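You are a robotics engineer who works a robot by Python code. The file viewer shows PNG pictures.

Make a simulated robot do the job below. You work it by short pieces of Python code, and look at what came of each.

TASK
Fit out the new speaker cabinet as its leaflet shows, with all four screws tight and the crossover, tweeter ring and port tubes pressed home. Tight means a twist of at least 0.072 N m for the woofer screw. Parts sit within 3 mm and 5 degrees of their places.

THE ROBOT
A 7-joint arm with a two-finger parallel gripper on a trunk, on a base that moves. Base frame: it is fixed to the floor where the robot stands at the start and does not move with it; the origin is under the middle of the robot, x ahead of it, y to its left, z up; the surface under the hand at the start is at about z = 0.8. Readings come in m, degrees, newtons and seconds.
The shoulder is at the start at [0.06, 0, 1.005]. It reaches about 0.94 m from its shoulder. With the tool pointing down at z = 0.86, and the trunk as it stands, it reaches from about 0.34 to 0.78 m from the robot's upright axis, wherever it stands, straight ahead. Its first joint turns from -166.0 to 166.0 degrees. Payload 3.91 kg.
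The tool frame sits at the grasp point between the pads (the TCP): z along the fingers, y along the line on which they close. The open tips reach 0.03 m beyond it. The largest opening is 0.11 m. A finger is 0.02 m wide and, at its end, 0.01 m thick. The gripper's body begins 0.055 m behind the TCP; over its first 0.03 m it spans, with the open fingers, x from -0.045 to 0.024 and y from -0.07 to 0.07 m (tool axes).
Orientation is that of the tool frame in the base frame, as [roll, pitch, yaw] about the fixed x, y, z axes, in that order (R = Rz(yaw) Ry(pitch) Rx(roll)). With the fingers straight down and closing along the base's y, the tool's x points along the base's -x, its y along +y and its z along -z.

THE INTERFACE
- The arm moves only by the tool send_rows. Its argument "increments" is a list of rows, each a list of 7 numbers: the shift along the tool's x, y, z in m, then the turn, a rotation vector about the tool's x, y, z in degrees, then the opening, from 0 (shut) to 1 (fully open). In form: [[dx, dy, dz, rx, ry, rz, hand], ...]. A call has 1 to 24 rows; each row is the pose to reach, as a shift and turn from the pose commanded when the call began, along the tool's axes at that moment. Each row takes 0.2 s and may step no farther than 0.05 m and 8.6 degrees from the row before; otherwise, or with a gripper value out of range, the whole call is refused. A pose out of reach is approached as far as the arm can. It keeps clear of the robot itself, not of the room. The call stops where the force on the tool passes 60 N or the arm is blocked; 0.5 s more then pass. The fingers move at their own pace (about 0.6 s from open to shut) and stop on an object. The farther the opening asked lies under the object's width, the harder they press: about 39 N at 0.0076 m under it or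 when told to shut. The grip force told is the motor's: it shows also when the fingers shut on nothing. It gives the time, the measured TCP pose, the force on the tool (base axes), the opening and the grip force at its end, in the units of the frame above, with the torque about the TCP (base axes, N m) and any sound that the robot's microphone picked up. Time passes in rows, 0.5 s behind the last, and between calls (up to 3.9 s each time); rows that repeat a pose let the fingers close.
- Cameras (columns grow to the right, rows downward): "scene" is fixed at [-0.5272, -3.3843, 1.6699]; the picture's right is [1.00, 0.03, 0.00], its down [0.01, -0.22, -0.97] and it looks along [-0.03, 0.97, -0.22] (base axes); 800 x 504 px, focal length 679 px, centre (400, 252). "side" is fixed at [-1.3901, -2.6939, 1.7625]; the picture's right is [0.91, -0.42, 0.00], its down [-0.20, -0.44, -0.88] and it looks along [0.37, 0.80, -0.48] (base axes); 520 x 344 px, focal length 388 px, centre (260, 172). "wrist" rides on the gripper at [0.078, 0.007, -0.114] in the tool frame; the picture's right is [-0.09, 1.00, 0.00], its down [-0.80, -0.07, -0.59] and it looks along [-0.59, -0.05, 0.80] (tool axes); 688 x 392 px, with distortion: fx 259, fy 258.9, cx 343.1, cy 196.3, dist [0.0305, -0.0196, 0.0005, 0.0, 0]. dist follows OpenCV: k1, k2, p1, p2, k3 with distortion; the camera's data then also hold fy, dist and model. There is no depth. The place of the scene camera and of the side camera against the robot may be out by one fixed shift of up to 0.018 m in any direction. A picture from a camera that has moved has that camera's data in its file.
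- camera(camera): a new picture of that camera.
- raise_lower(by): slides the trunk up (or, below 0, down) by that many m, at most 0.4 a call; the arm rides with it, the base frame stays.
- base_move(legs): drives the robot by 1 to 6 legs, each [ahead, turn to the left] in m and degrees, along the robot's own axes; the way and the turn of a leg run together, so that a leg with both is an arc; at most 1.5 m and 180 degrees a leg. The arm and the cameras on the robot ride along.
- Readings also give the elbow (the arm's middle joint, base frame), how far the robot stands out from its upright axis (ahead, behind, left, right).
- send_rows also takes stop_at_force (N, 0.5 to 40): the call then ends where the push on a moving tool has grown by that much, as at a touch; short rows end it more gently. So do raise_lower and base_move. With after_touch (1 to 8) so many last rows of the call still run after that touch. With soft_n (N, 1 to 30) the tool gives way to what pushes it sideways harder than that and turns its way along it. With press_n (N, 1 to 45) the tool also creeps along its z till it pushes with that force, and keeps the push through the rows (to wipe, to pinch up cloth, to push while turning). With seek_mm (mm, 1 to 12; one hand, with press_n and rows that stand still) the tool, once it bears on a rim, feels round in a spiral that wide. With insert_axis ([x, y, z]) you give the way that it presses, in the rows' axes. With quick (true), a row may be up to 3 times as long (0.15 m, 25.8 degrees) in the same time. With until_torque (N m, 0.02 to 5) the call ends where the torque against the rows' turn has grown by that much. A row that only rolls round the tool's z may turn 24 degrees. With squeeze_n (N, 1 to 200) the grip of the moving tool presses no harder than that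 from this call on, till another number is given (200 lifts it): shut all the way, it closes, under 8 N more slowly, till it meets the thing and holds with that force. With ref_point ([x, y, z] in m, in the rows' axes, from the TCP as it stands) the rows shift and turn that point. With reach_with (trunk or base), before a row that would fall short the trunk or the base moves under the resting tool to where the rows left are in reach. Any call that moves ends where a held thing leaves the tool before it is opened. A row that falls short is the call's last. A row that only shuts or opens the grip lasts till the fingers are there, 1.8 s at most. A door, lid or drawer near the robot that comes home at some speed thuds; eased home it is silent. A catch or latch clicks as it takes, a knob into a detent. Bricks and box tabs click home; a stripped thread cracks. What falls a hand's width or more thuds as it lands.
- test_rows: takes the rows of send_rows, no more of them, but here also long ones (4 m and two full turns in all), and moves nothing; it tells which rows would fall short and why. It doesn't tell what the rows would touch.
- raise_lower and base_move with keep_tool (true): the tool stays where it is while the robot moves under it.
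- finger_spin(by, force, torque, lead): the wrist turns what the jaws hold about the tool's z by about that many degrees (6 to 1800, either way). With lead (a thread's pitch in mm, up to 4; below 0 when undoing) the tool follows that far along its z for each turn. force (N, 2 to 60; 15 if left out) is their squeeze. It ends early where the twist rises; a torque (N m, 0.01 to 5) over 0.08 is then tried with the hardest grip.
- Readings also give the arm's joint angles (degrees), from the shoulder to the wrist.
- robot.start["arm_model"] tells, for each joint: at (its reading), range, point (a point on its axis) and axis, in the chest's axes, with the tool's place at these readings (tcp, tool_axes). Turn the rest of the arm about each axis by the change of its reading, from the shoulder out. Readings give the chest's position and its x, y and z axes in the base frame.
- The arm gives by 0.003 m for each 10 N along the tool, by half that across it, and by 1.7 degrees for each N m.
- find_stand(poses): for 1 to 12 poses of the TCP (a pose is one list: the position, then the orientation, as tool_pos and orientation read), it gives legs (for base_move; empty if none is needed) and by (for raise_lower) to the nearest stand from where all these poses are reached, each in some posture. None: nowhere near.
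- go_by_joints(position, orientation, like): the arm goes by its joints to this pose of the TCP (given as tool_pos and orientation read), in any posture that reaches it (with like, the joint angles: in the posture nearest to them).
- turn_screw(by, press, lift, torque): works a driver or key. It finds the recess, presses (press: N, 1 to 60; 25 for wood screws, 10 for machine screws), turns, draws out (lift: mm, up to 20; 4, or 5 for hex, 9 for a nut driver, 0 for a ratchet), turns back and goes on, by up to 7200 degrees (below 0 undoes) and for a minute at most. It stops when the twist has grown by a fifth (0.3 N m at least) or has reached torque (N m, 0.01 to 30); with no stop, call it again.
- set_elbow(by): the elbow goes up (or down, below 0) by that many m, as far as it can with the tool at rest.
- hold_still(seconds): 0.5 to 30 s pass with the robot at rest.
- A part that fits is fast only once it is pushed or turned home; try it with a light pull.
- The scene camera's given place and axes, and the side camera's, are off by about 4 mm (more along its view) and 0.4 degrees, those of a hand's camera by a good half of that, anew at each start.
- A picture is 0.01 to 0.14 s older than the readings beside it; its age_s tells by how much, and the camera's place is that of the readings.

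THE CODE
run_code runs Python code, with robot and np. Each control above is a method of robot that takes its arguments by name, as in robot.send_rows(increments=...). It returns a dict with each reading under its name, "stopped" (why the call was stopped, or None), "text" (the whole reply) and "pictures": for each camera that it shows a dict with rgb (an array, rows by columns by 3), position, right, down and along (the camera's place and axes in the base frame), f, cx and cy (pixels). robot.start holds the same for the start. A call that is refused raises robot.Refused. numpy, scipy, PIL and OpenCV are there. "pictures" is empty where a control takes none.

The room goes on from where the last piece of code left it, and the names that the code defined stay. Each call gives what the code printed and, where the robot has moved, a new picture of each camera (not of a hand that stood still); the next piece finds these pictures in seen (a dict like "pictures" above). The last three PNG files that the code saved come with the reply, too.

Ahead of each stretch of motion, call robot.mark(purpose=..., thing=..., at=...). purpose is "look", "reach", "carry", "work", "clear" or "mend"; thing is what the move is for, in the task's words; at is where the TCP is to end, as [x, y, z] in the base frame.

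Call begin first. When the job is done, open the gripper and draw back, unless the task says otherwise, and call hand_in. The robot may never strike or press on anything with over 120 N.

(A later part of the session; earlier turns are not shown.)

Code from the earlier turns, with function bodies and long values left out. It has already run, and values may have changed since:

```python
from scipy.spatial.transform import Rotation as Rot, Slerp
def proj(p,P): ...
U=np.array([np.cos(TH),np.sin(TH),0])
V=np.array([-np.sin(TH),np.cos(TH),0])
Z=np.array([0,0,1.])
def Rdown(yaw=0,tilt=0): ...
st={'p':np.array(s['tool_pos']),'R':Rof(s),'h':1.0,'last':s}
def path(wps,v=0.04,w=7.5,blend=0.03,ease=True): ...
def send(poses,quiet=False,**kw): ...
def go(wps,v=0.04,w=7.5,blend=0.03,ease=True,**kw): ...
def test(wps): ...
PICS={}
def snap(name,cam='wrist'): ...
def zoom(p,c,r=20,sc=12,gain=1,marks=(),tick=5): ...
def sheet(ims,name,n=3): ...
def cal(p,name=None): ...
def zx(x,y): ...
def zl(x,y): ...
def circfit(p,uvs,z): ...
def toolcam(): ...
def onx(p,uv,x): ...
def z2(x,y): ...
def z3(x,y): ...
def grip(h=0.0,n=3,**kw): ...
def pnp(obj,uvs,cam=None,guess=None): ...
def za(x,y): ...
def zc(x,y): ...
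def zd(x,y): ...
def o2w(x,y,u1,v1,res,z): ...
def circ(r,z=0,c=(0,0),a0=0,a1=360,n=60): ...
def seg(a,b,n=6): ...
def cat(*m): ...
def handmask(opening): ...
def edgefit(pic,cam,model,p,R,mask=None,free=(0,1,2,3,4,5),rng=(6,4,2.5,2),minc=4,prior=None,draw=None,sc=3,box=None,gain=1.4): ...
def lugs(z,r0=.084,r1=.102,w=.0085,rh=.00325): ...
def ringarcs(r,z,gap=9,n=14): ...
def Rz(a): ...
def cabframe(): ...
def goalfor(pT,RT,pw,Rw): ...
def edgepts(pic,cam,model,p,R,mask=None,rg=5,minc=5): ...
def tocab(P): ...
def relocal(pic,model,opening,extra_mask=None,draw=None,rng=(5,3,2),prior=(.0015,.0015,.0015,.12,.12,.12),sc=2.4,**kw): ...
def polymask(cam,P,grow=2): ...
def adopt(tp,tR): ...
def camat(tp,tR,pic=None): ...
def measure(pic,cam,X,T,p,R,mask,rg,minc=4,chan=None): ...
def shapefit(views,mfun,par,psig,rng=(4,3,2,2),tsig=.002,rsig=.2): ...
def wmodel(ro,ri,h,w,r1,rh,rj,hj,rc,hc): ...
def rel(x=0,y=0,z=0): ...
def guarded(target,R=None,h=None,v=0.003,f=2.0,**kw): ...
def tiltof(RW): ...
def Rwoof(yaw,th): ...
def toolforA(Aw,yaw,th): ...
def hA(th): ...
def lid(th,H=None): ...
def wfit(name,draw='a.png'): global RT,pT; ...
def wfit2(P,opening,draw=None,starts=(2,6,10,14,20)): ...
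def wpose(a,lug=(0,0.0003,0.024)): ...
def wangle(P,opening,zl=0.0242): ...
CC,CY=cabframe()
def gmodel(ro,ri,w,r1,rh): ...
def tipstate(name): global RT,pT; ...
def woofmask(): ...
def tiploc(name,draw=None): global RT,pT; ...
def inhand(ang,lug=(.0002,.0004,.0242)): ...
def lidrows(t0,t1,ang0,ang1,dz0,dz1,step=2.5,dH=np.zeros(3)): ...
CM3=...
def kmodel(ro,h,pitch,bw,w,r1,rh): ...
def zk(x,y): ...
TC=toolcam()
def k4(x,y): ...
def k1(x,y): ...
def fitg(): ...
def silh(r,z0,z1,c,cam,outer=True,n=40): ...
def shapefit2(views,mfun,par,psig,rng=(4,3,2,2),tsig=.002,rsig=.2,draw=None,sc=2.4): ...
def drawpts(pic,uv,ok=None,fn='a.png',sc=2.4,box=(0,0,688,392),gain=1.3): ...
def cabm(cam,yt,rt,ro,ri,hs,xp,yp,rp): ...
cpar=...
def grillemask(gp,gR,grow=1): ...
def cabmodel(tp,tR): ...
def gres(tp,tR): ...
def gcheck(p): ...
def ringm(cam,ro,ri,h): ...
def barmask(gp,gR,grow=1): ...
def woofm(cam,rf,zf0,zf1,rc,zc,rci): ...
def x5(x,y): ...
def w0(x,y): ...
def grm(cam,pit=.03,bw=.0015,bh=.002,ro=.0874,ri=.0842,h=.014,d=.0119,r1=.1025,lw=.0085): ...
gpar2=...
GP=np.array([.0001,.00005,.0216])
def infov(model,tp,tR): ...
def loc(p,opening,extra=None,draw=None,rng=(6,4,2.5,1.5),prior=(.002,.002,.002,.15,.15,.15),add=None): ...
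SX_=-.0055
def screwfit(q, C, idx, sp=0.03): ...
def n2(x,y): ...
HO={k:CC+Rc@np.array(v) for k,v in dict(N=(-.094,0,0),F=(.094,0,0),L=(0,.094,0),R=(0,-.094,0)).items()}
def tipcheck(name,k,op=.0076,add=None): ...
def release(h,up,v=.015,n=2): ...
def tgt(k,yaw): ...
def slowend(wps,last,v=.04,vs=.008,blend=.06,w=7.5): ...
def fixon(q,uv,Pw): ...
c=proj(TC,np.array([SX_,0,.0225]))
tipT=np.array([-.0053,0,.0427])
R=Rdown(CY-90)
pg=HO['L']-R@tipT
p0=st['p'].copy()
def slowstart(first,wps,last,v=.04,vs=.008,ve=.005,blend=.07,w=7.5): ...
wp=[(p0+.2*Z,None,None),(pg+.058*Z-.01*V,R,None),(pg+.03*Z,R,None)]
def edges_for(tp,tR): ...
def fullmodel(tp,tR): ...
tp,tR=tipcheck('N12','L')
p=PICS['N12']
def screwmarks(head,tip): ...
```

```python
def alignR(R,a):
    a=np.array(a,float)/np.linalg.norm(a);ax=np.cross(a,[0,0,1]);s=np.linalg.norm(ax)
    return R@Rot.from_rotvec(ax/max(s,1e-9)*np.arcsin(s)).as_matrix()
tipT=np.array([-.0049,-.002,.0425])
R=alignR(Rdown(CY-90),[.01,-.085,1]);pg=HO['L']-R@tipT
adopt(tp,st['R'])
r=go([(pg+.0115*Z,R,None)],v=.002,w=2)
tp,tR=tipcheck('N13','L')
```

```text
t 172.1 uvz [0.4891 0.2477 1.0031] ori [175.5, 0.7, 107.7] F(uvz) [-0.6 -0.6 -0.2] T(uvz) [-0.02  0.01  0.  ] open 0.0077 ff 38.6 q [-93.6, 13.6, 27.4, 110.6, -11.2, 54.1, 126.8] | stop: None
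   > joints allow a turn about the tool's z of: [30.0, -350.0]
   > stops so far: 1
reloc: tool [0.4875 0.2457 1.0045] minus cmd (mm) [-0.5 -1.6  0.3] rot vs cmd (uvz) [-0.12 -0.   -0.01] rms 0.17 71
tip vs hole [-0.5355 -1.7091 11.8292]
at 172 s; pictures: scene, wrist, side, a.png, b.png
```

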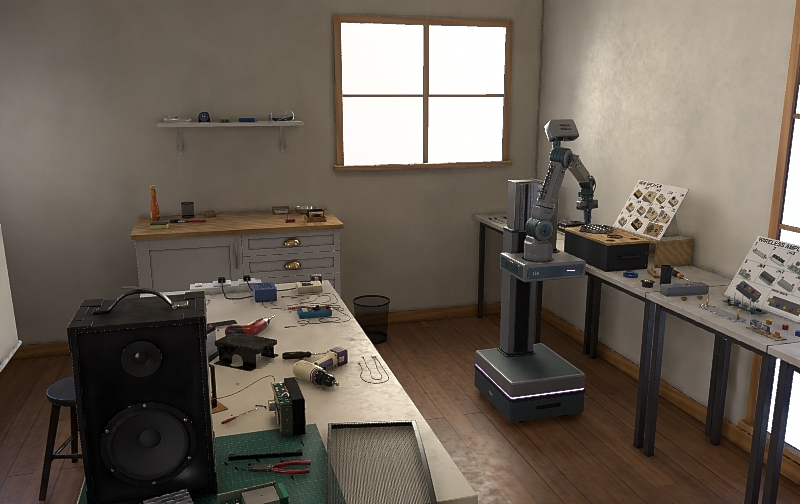

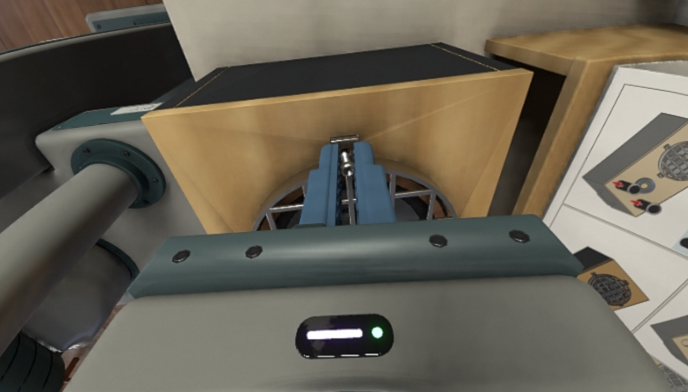

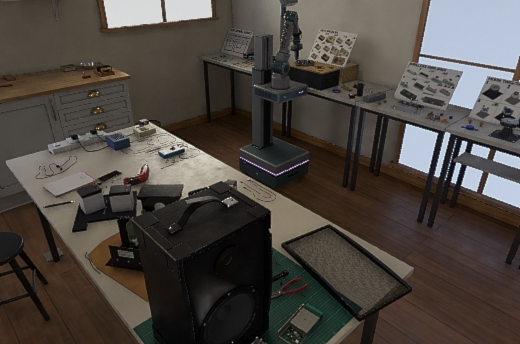

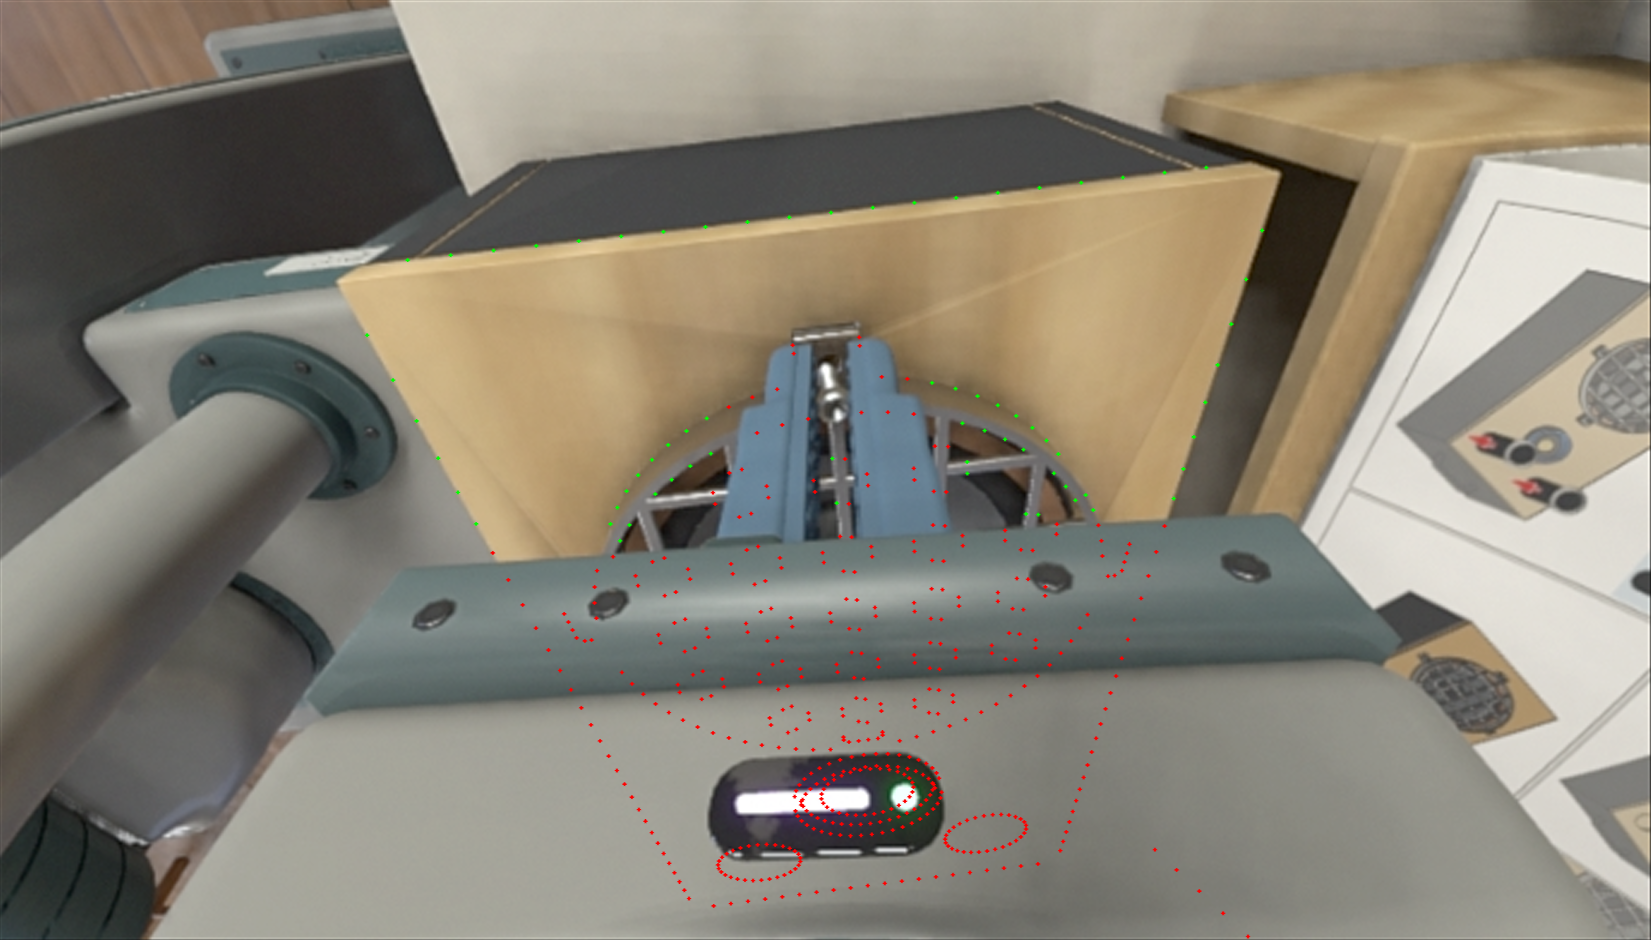

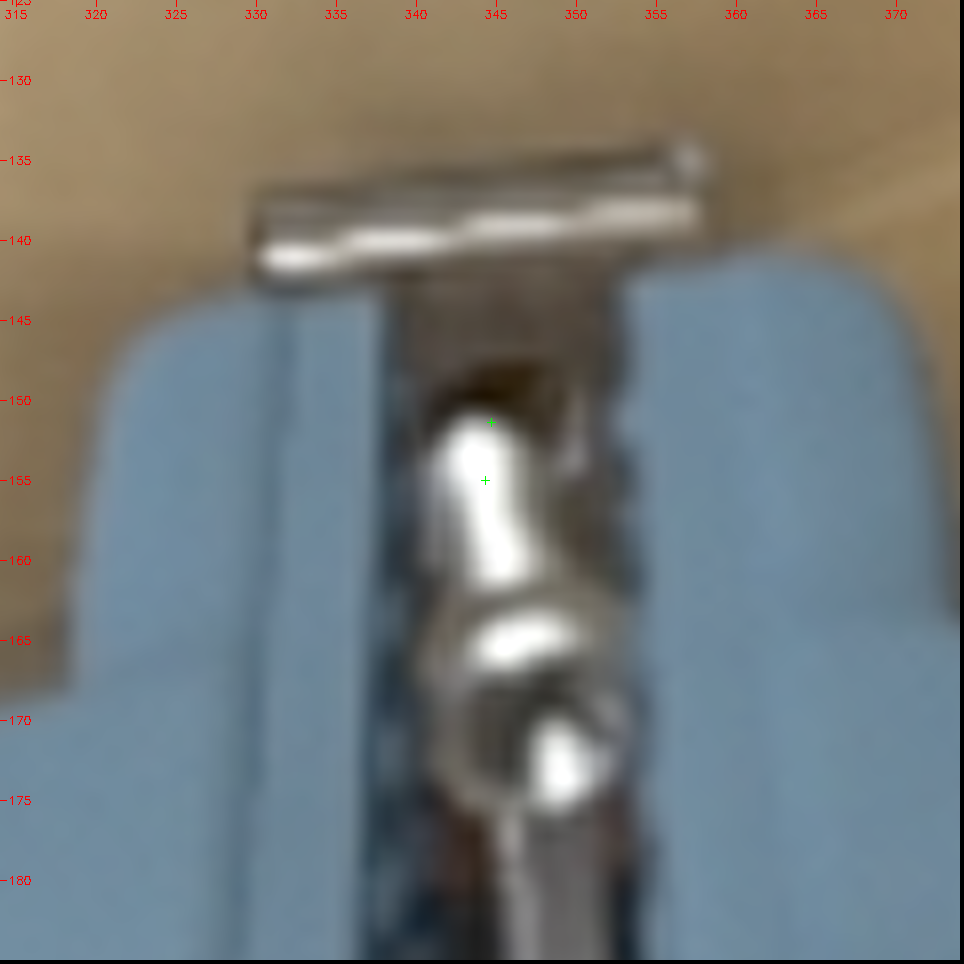

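```python
def partial(tp,g=.75):
    e=tp-st['p'];adopt(st['p']+g*e,st['R'])
partial(tp,.8)
r=go([(pg+.0105*Z,R,None)],v=.001,ease=False)
tp,tR=tipcheck('N14','L')
```

```text
t 172.7 uvz [0.4884 0.25   1.0012] ori [175.5, 0.7, 107.7] F(uvz) [0.6 0.2 0.1] T(uvz) [-0.03  0.05  0.  ] open 0.0077 ff 38.8 q [-93.9, 13.9, 27.5, 110.7, -11.5, 53.9, 127.2] | stop: None
   > joints allow a turn about the tool's z of: [30.0, -350.0]
   > stops so far: 1
reloc: tool [0.4876 0.2478 1.0019] minus cmd (mm) [-0.4  0.4 -1.2] rot vs cmd (uvz) [-0.05  0.08  0.02] rms 0.14 64
tip vs hole [-0.4487  0.3971  9.2659]
at 173 s; pictures: scene, wrist, side, a.png, b.png
```

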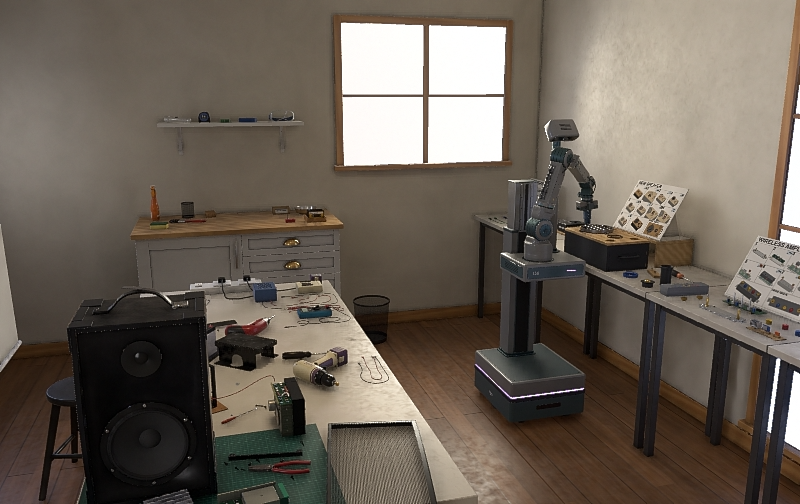

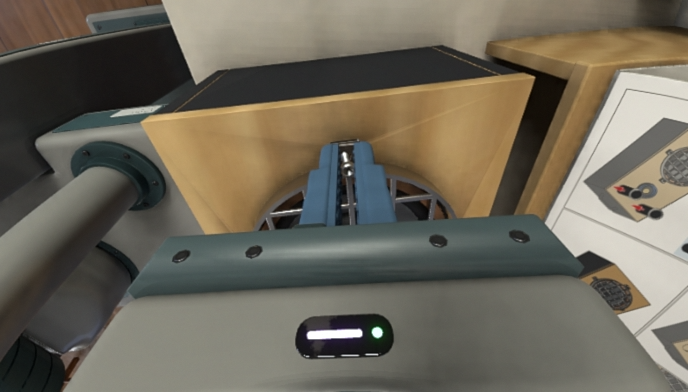

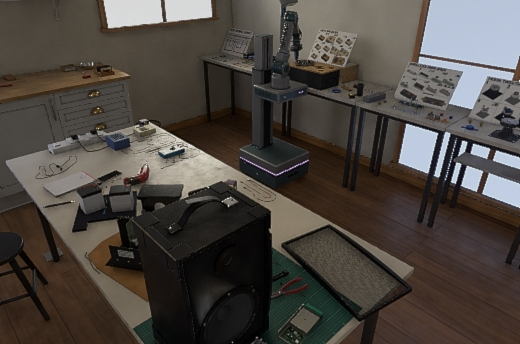

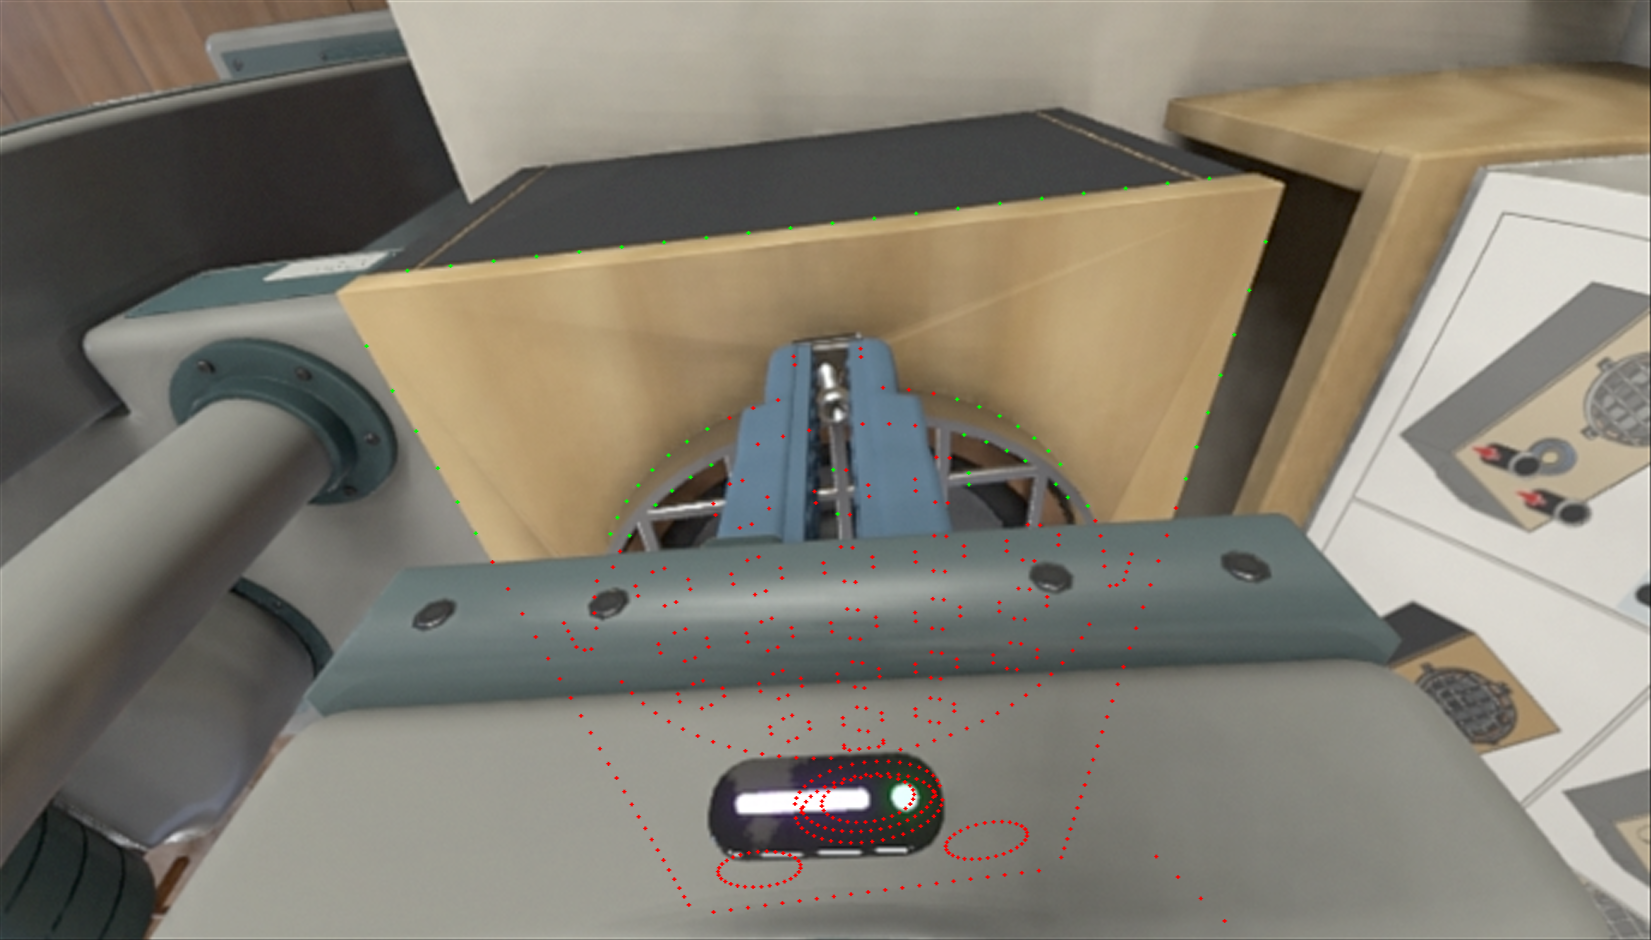

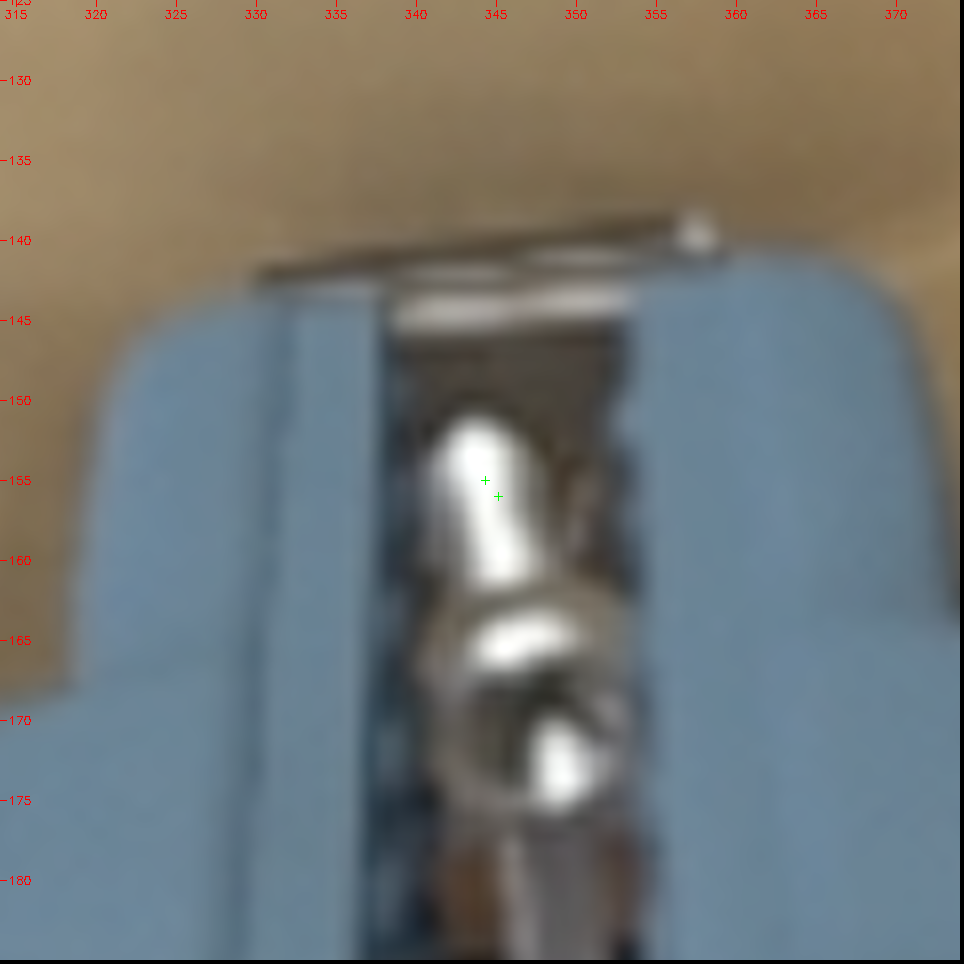

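```python
partial(tp,.6)
robot.mark(purpose='work',thing='woofer screw',at=pg.tolist())
r=send(path([(pg+.008*Z,R,None),(pg-.002*Z,R,None)],v=.0015,ease=False,blend=.0005),stop_at_force=2.5)
tp,tR=tipcheck('N15','L')
```

```text
t 174.9 uvz [0.4891 0.2482 0.9926] ori [175.5, 0.7, 107.7] F(uvz) [0.3 0.1 2.1] T(uvz) [ 0.01 -0.03 -0.01] open 0.0077 ff 38.8 q [-93.9, 14.5, 27.3, 111.4, -12.0, 52.6, 127.5] | stop: stopped in row 8: the force on the tool changed by as much as was asked; the commanded pose now lies on the row's line, as far along as the tool got
   > joints allow a turn about the tool's z of: [40.0, -350.0]
   > stops so far: 1
   > stopped in row 8: the force on the tool changed by as much as was asked; the commanded pose now lies on the row's line, as far along as the tool got
reloc: tool [0.488  0.2466 0.9937] minus cmd (mm) [-1.1 -1.5  1.1] rot vs cmd (uvz) [ 0.08 -0.36  0.16] rms 0.19 61
tip vs hole [ 0.0067 -0.7717  1.0295]
at 175 s; pictures: scene, wrist, side, a.png, b.png
```

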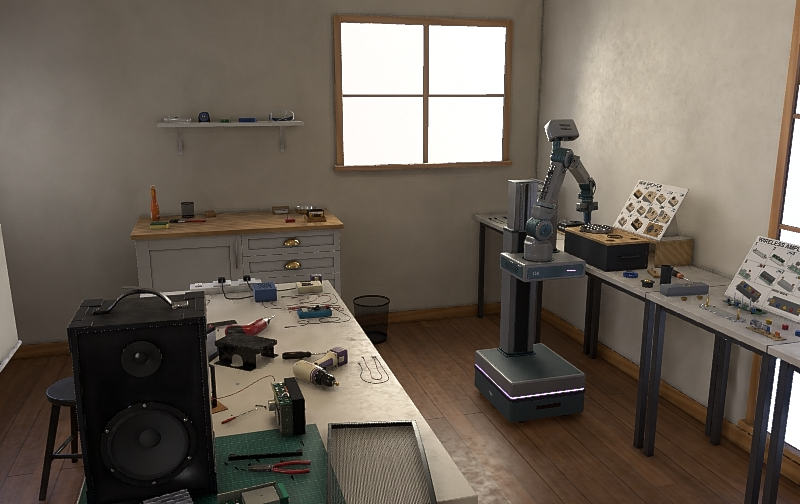

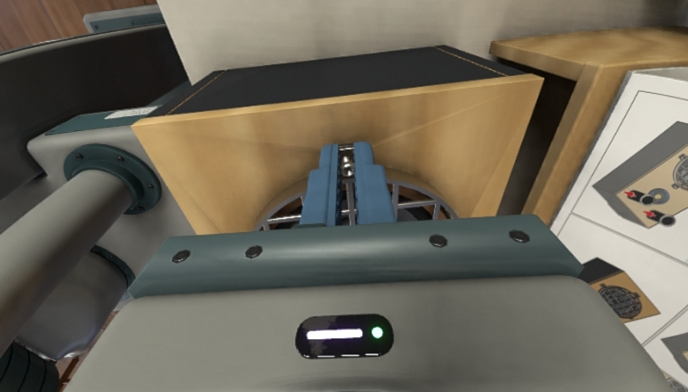

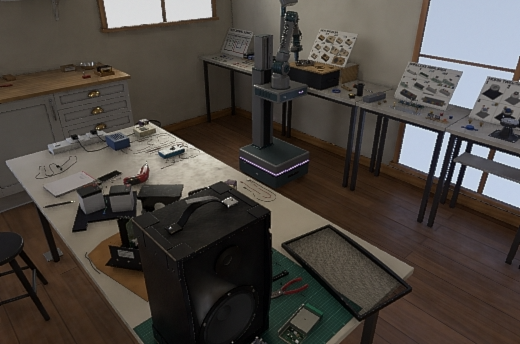

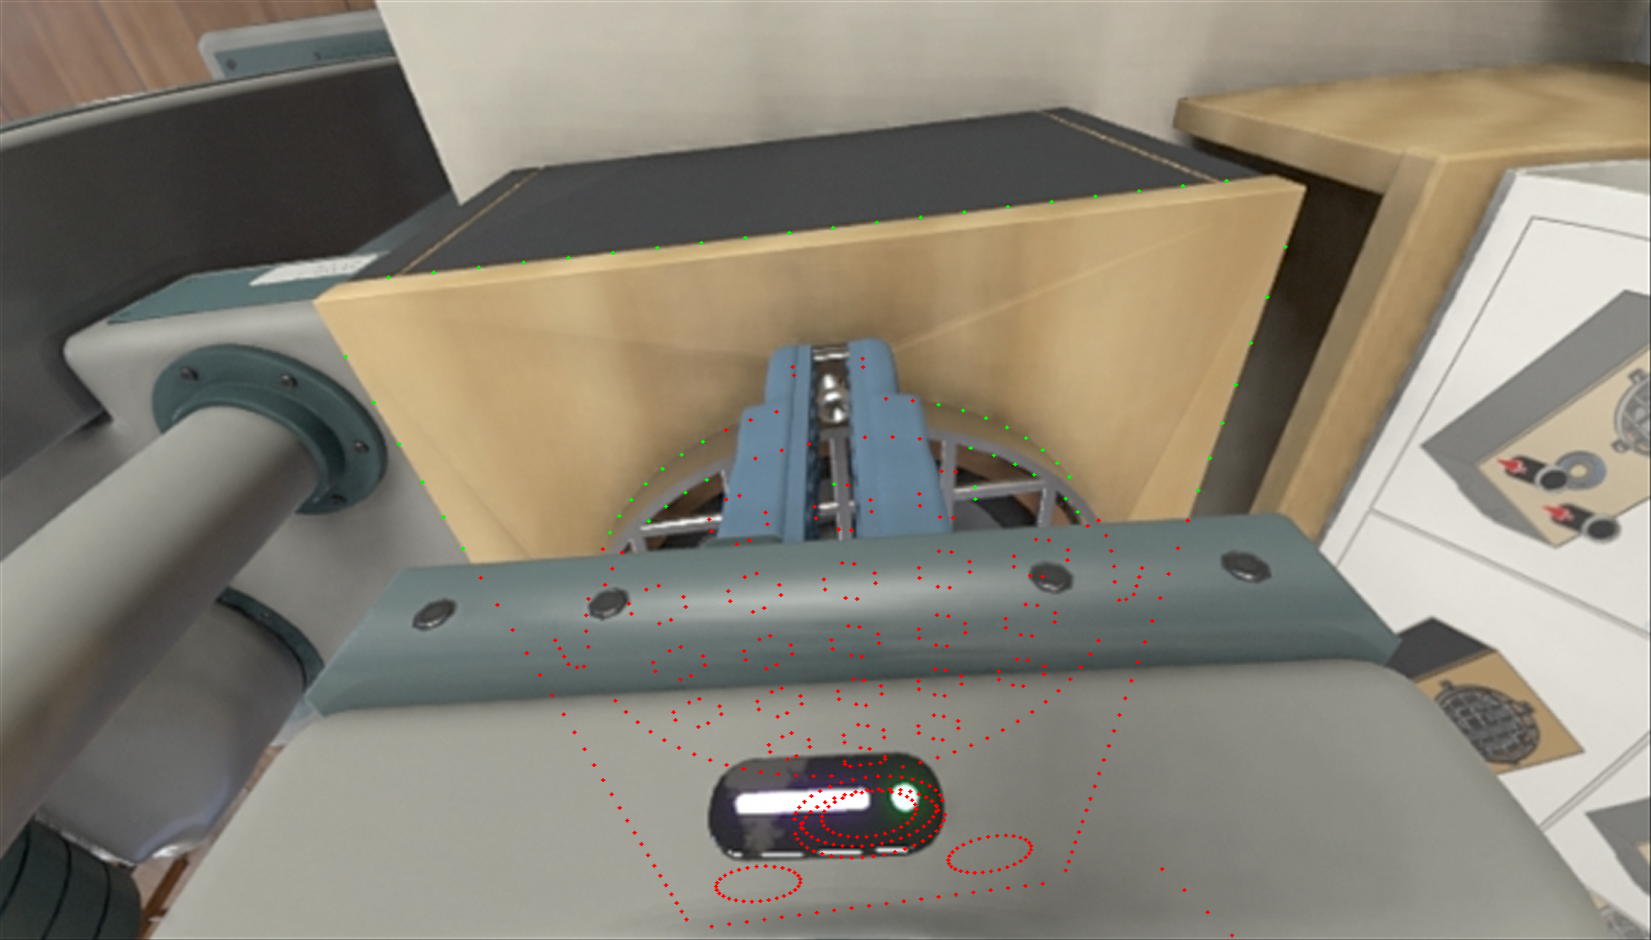

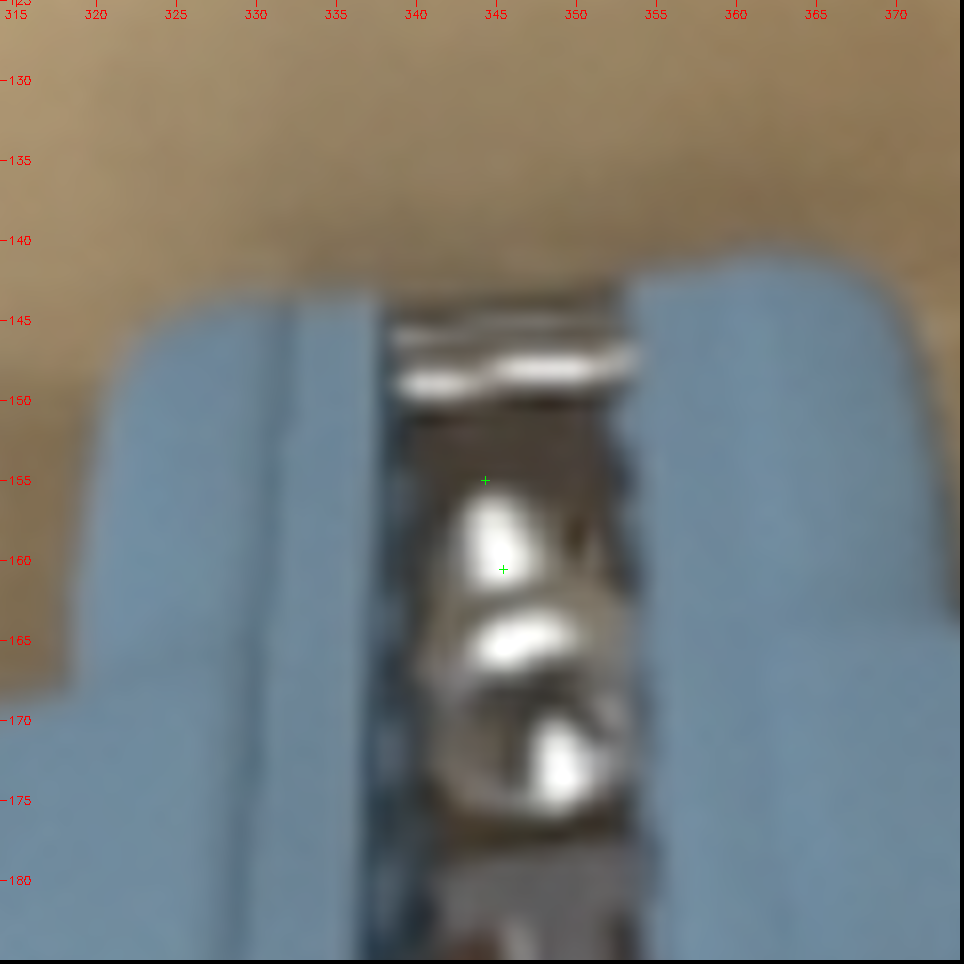

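```python
adopt(tp,st['R']);R=st['R']
p0=st['p'].copy()
r=send([(p0+.0004*Z+.0005*V,R,0),(p0+.0002*Z+.0009*V,R,0)]+[(p0+.0008*V-k*.001*Z,R,0) for k in range(1,6)],stop_at_force=2.5)
tp,tR=tipcheck('N16','L')
```

```text
t 176.1 uvz [0.489  0.2482 0.993 ] ori [175.5, 0.7, 107.7] F(uvz) [-1.2 -0.7  0.2] T(uvz) [-0.02  0.02  0.  ] open 0.0077 ff 39.4 q [-93.8, 14.6, 27.3, 111.5, -11.9, 52.6, 127.4] | stop: stopped in row 3: the force on the tool changed by as much as was asked; the commanded pose now lies on the row's line, as far along as the tool got
   > joints allow a turn about the tool's z of: [40.0, -350.0]
   > stops so far: 1
   > stopped in row 3: the force on the tool changed by as much as was asked; the commanded pose now lies on the row's line, as far along as the tool got
reloc: tool [0.4882 0.2456 0.9934] minus cmd (mm) [-0.8 -2.6  0.4] rot vs cmd (uvz) [ 0.15 -0.26  0.13] rms 0.16 61
tip vs hole [ 0.18   -1.7098  0.726 ]
at 176 s; pictures: scene, wrist, side, a.png, b.png
```

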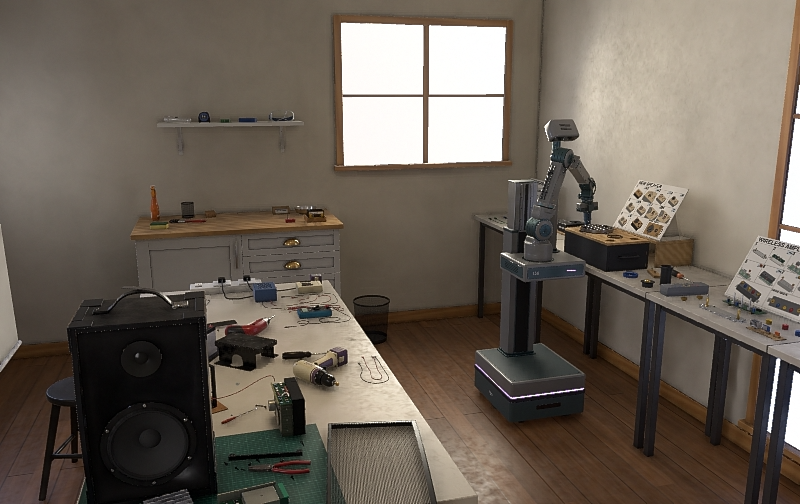

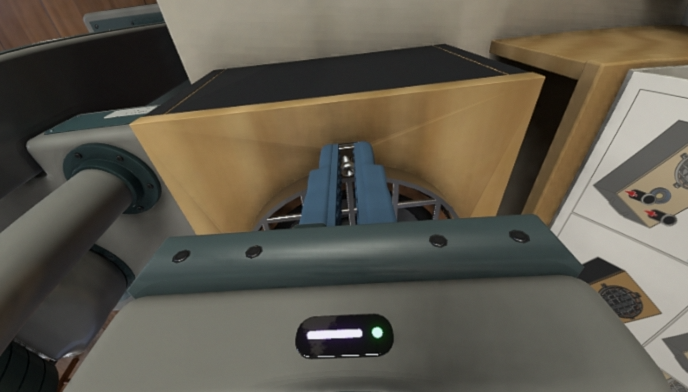

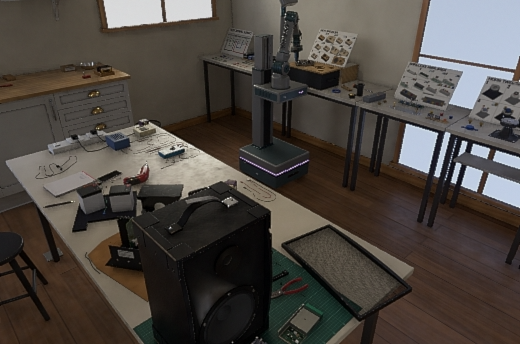

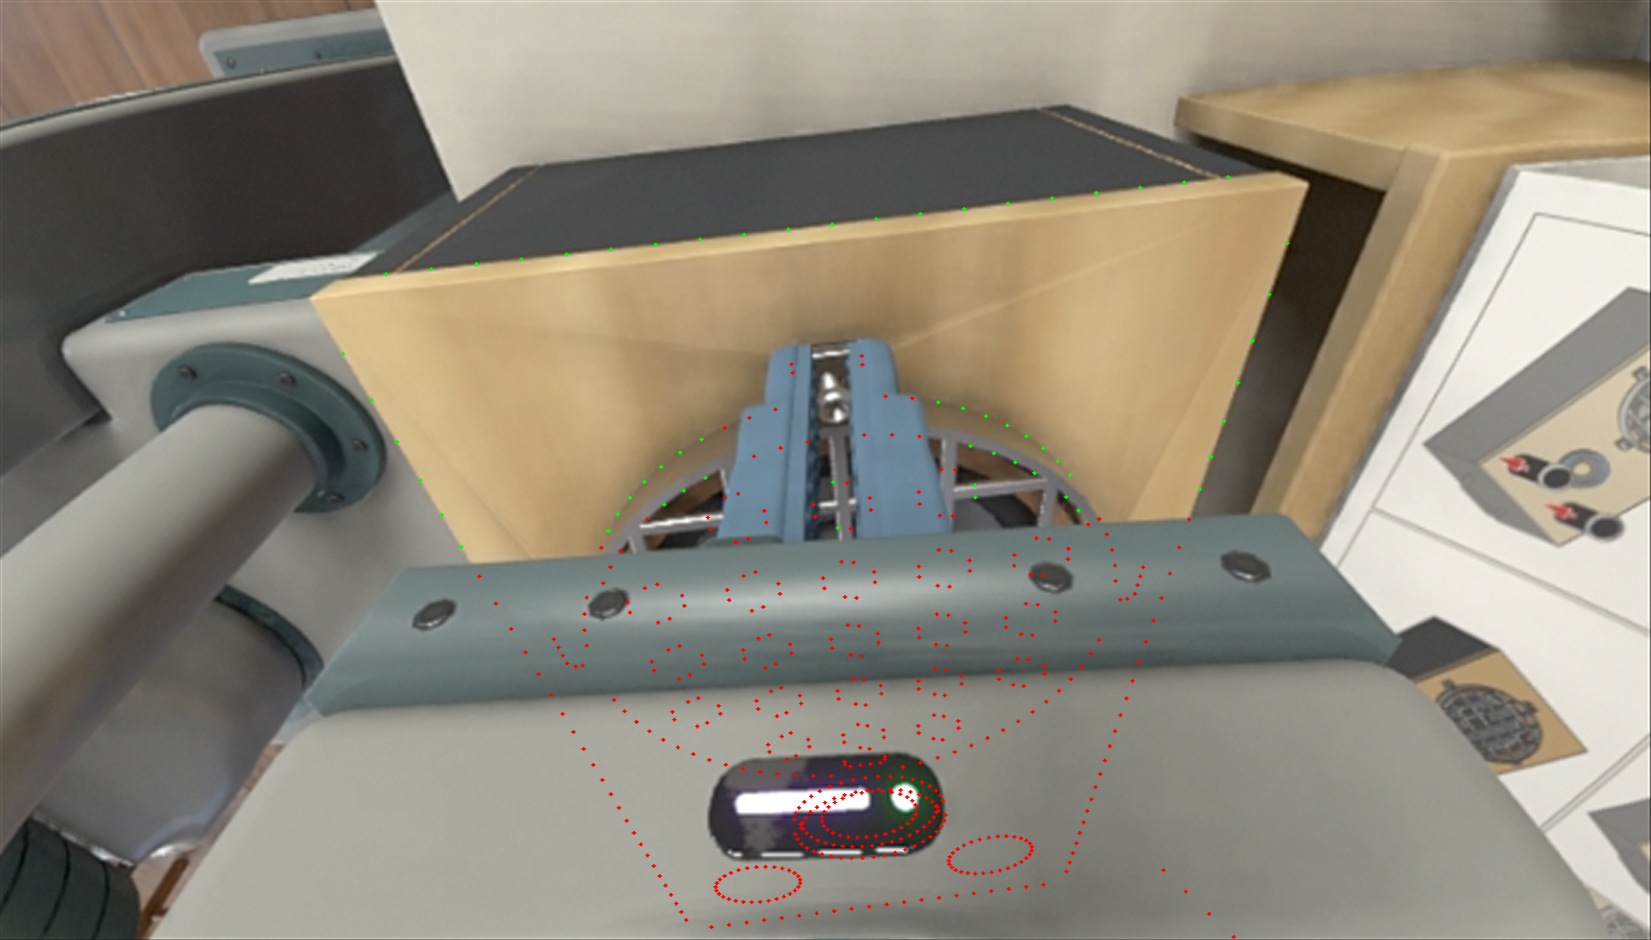

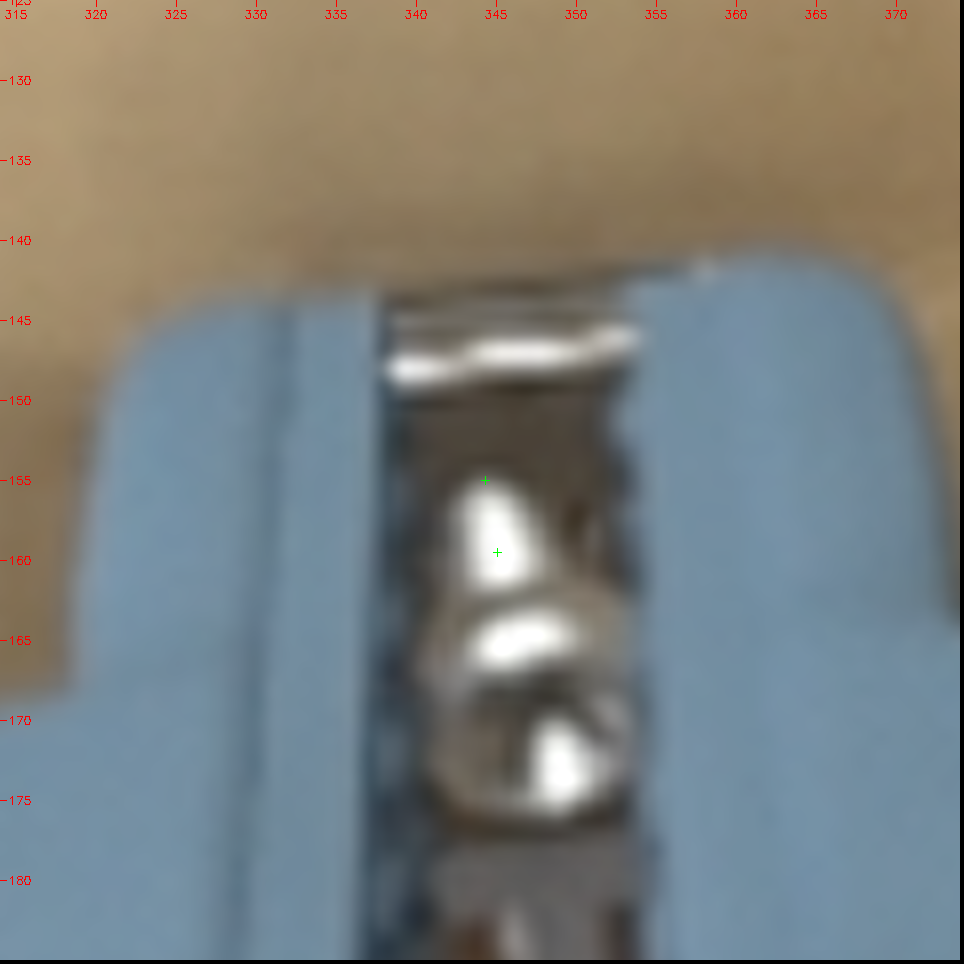

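```python
adopt(tp,R);p0=st['p'].copy()
r=send([(p0+.0006*Z+.0008*V,R,0),(p0+.0008*Z+.0016*V-.0001*U,R,0)])
tp,tR=tipcheck('N17','L')
```

```text
t 176.6 uvz [0.4886 0.2489 0.9922] ori [175.5, 0.8, 107.6] F(uvz) [-0.3 -2.1 -1.7] T(uvz) [-0.08  0.02 -0.01] open 0.0076 ff 38.9 q [-94.1, 14.6, 27.3, 111.3, -12.1, 52.9, 127.8] | stop: None
   > joints allow a turn about the tool's z of: [40.0, -350.0]
   > stops so far: 1
reloc: tool [0.4879 0.2473 0.9943] minus cmd (mm) [-0.3  0.1  0.1] rot vs cmd (uvz) [-0.02 -0.3   0.12] rms 0.18 60
tip vs hole [-0.1634 -0.1354  1.5999]
at 177 s; pictures: scene, wrist, side, a.png, b.png
```

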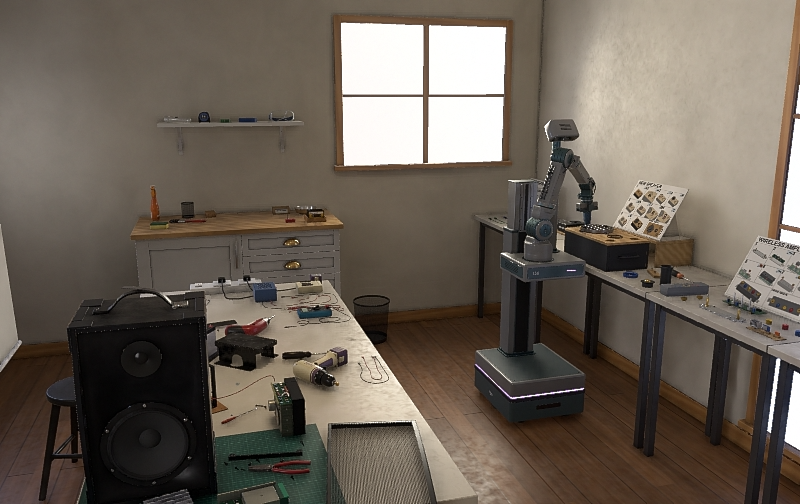

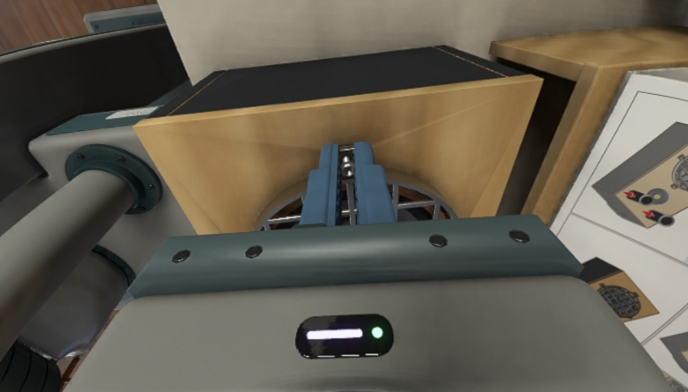

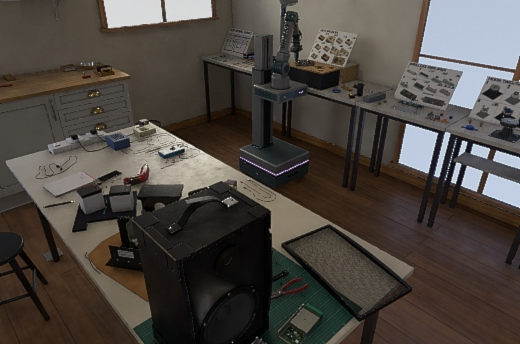

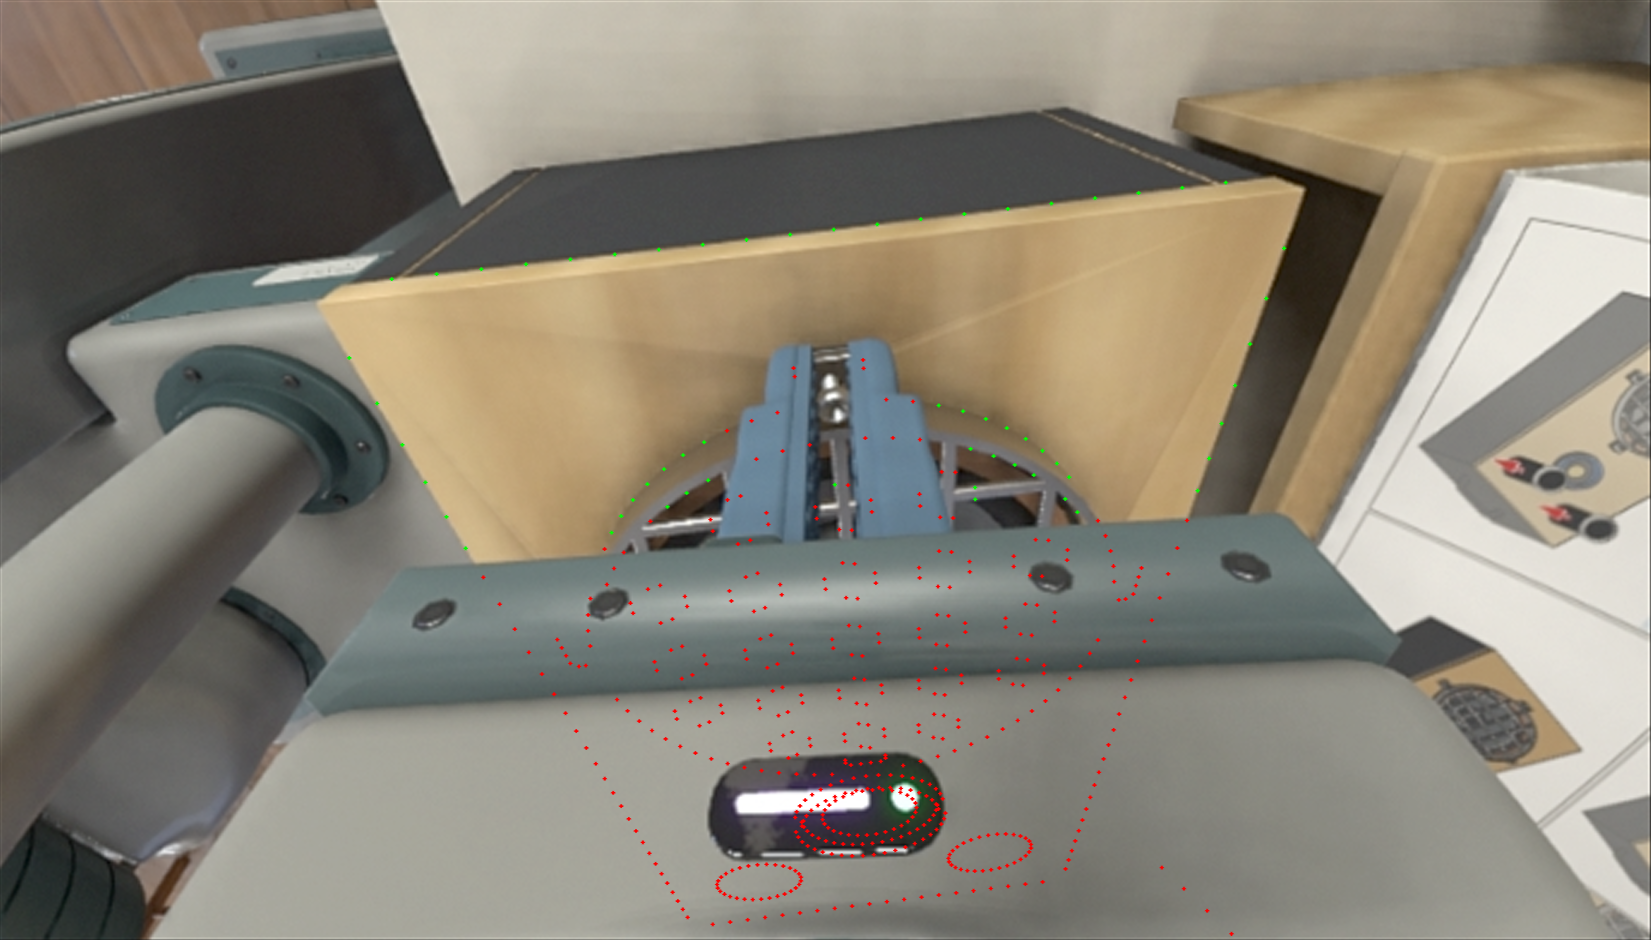

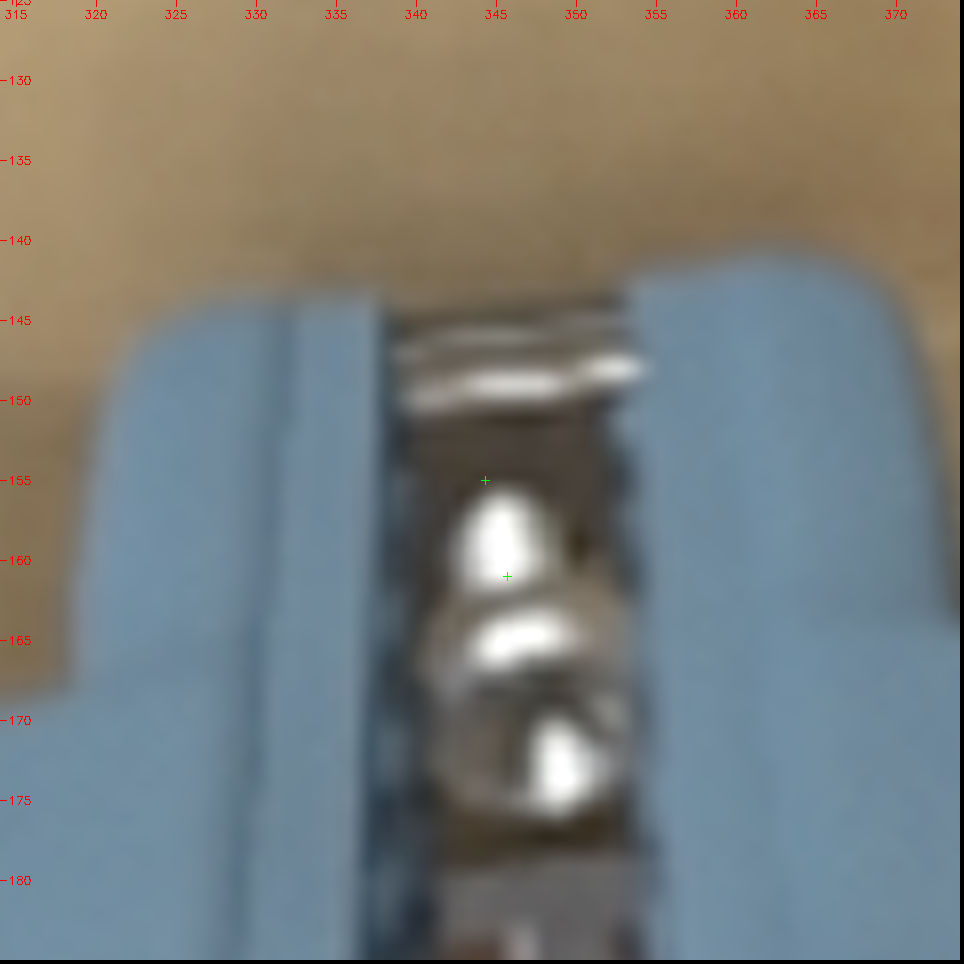

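```python
adopt(tp,R);p0=st['p'].copy()
d=-.0009*V+.00025*U
r=send([(p0+d,R,0)])
tp,tR=tipcheck('N18','L')
r=send([(p0+d-k*.001*Z,R,0) for k in range(1,6)],stop_at_force=3)
tp,tR=tipcheck('N19','L')
```

```text
t 176.9 uvz [0.4886 0.249  0.9923] ori [175.5, 0.8, 107.6] F(uvz) [ 0.3 -2.7  0.6] T(uvz) [-0.08  0.   -0.01] open 0.0076 ff 38.9 q [-94.1, 14.6, 27.3, 111.2, -12.2, 52.9, 127.9] | stop: None
   > joints allow a turn about the tool's z of: [40.0, -350.0]
   > stops so far: 1
reloc: tool [0.4878 0.2474 0.9944] minus cmd (mm) [-0.3  0.9  0.1] rot vs cmd (uvz) [-0.02 -0.3   0.12] rms 0.17 60
tip vs hole [-0.204  -0.1293  1.7304]
t 178.2 uvz [0.489  0.2489 0.9917] ori [175.6, 0.9, 107.7] F(uvz) [-0.2 -2.9 -0.4] T(uvz) [-0.11  0.02 -0.06] open 0.0076 ff 38.9 q [-94.1, 14.7, 27.3, 111.2, -12.2, 52.9, 127.9] | stop: stopped in row 4: the force on the tool changed by as much as was asked; the commanded pose now lies on the row's line, as far along as the tool got
   > joints allow a turn about the tool's z of: [40.0, -350.0]
   > stops so far: 1
   > stopped in row 4: the force on the tool changed by as much as was asked; the commanded pose now lies on the row's line, as far along as the tool got
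reloc: tool [0.4882 0.2474 0.9937] minus cmd (mm) [-0.9 -1.5  2. ] rot vs cmd (uvz) [ 0.14 -0.41  0.14] rms 0.17 59
tip vs hole [ 0.1797 -0.1236  1.0346]
at 178 s; pictures: scene, wrist, side, a.png, b.png
```

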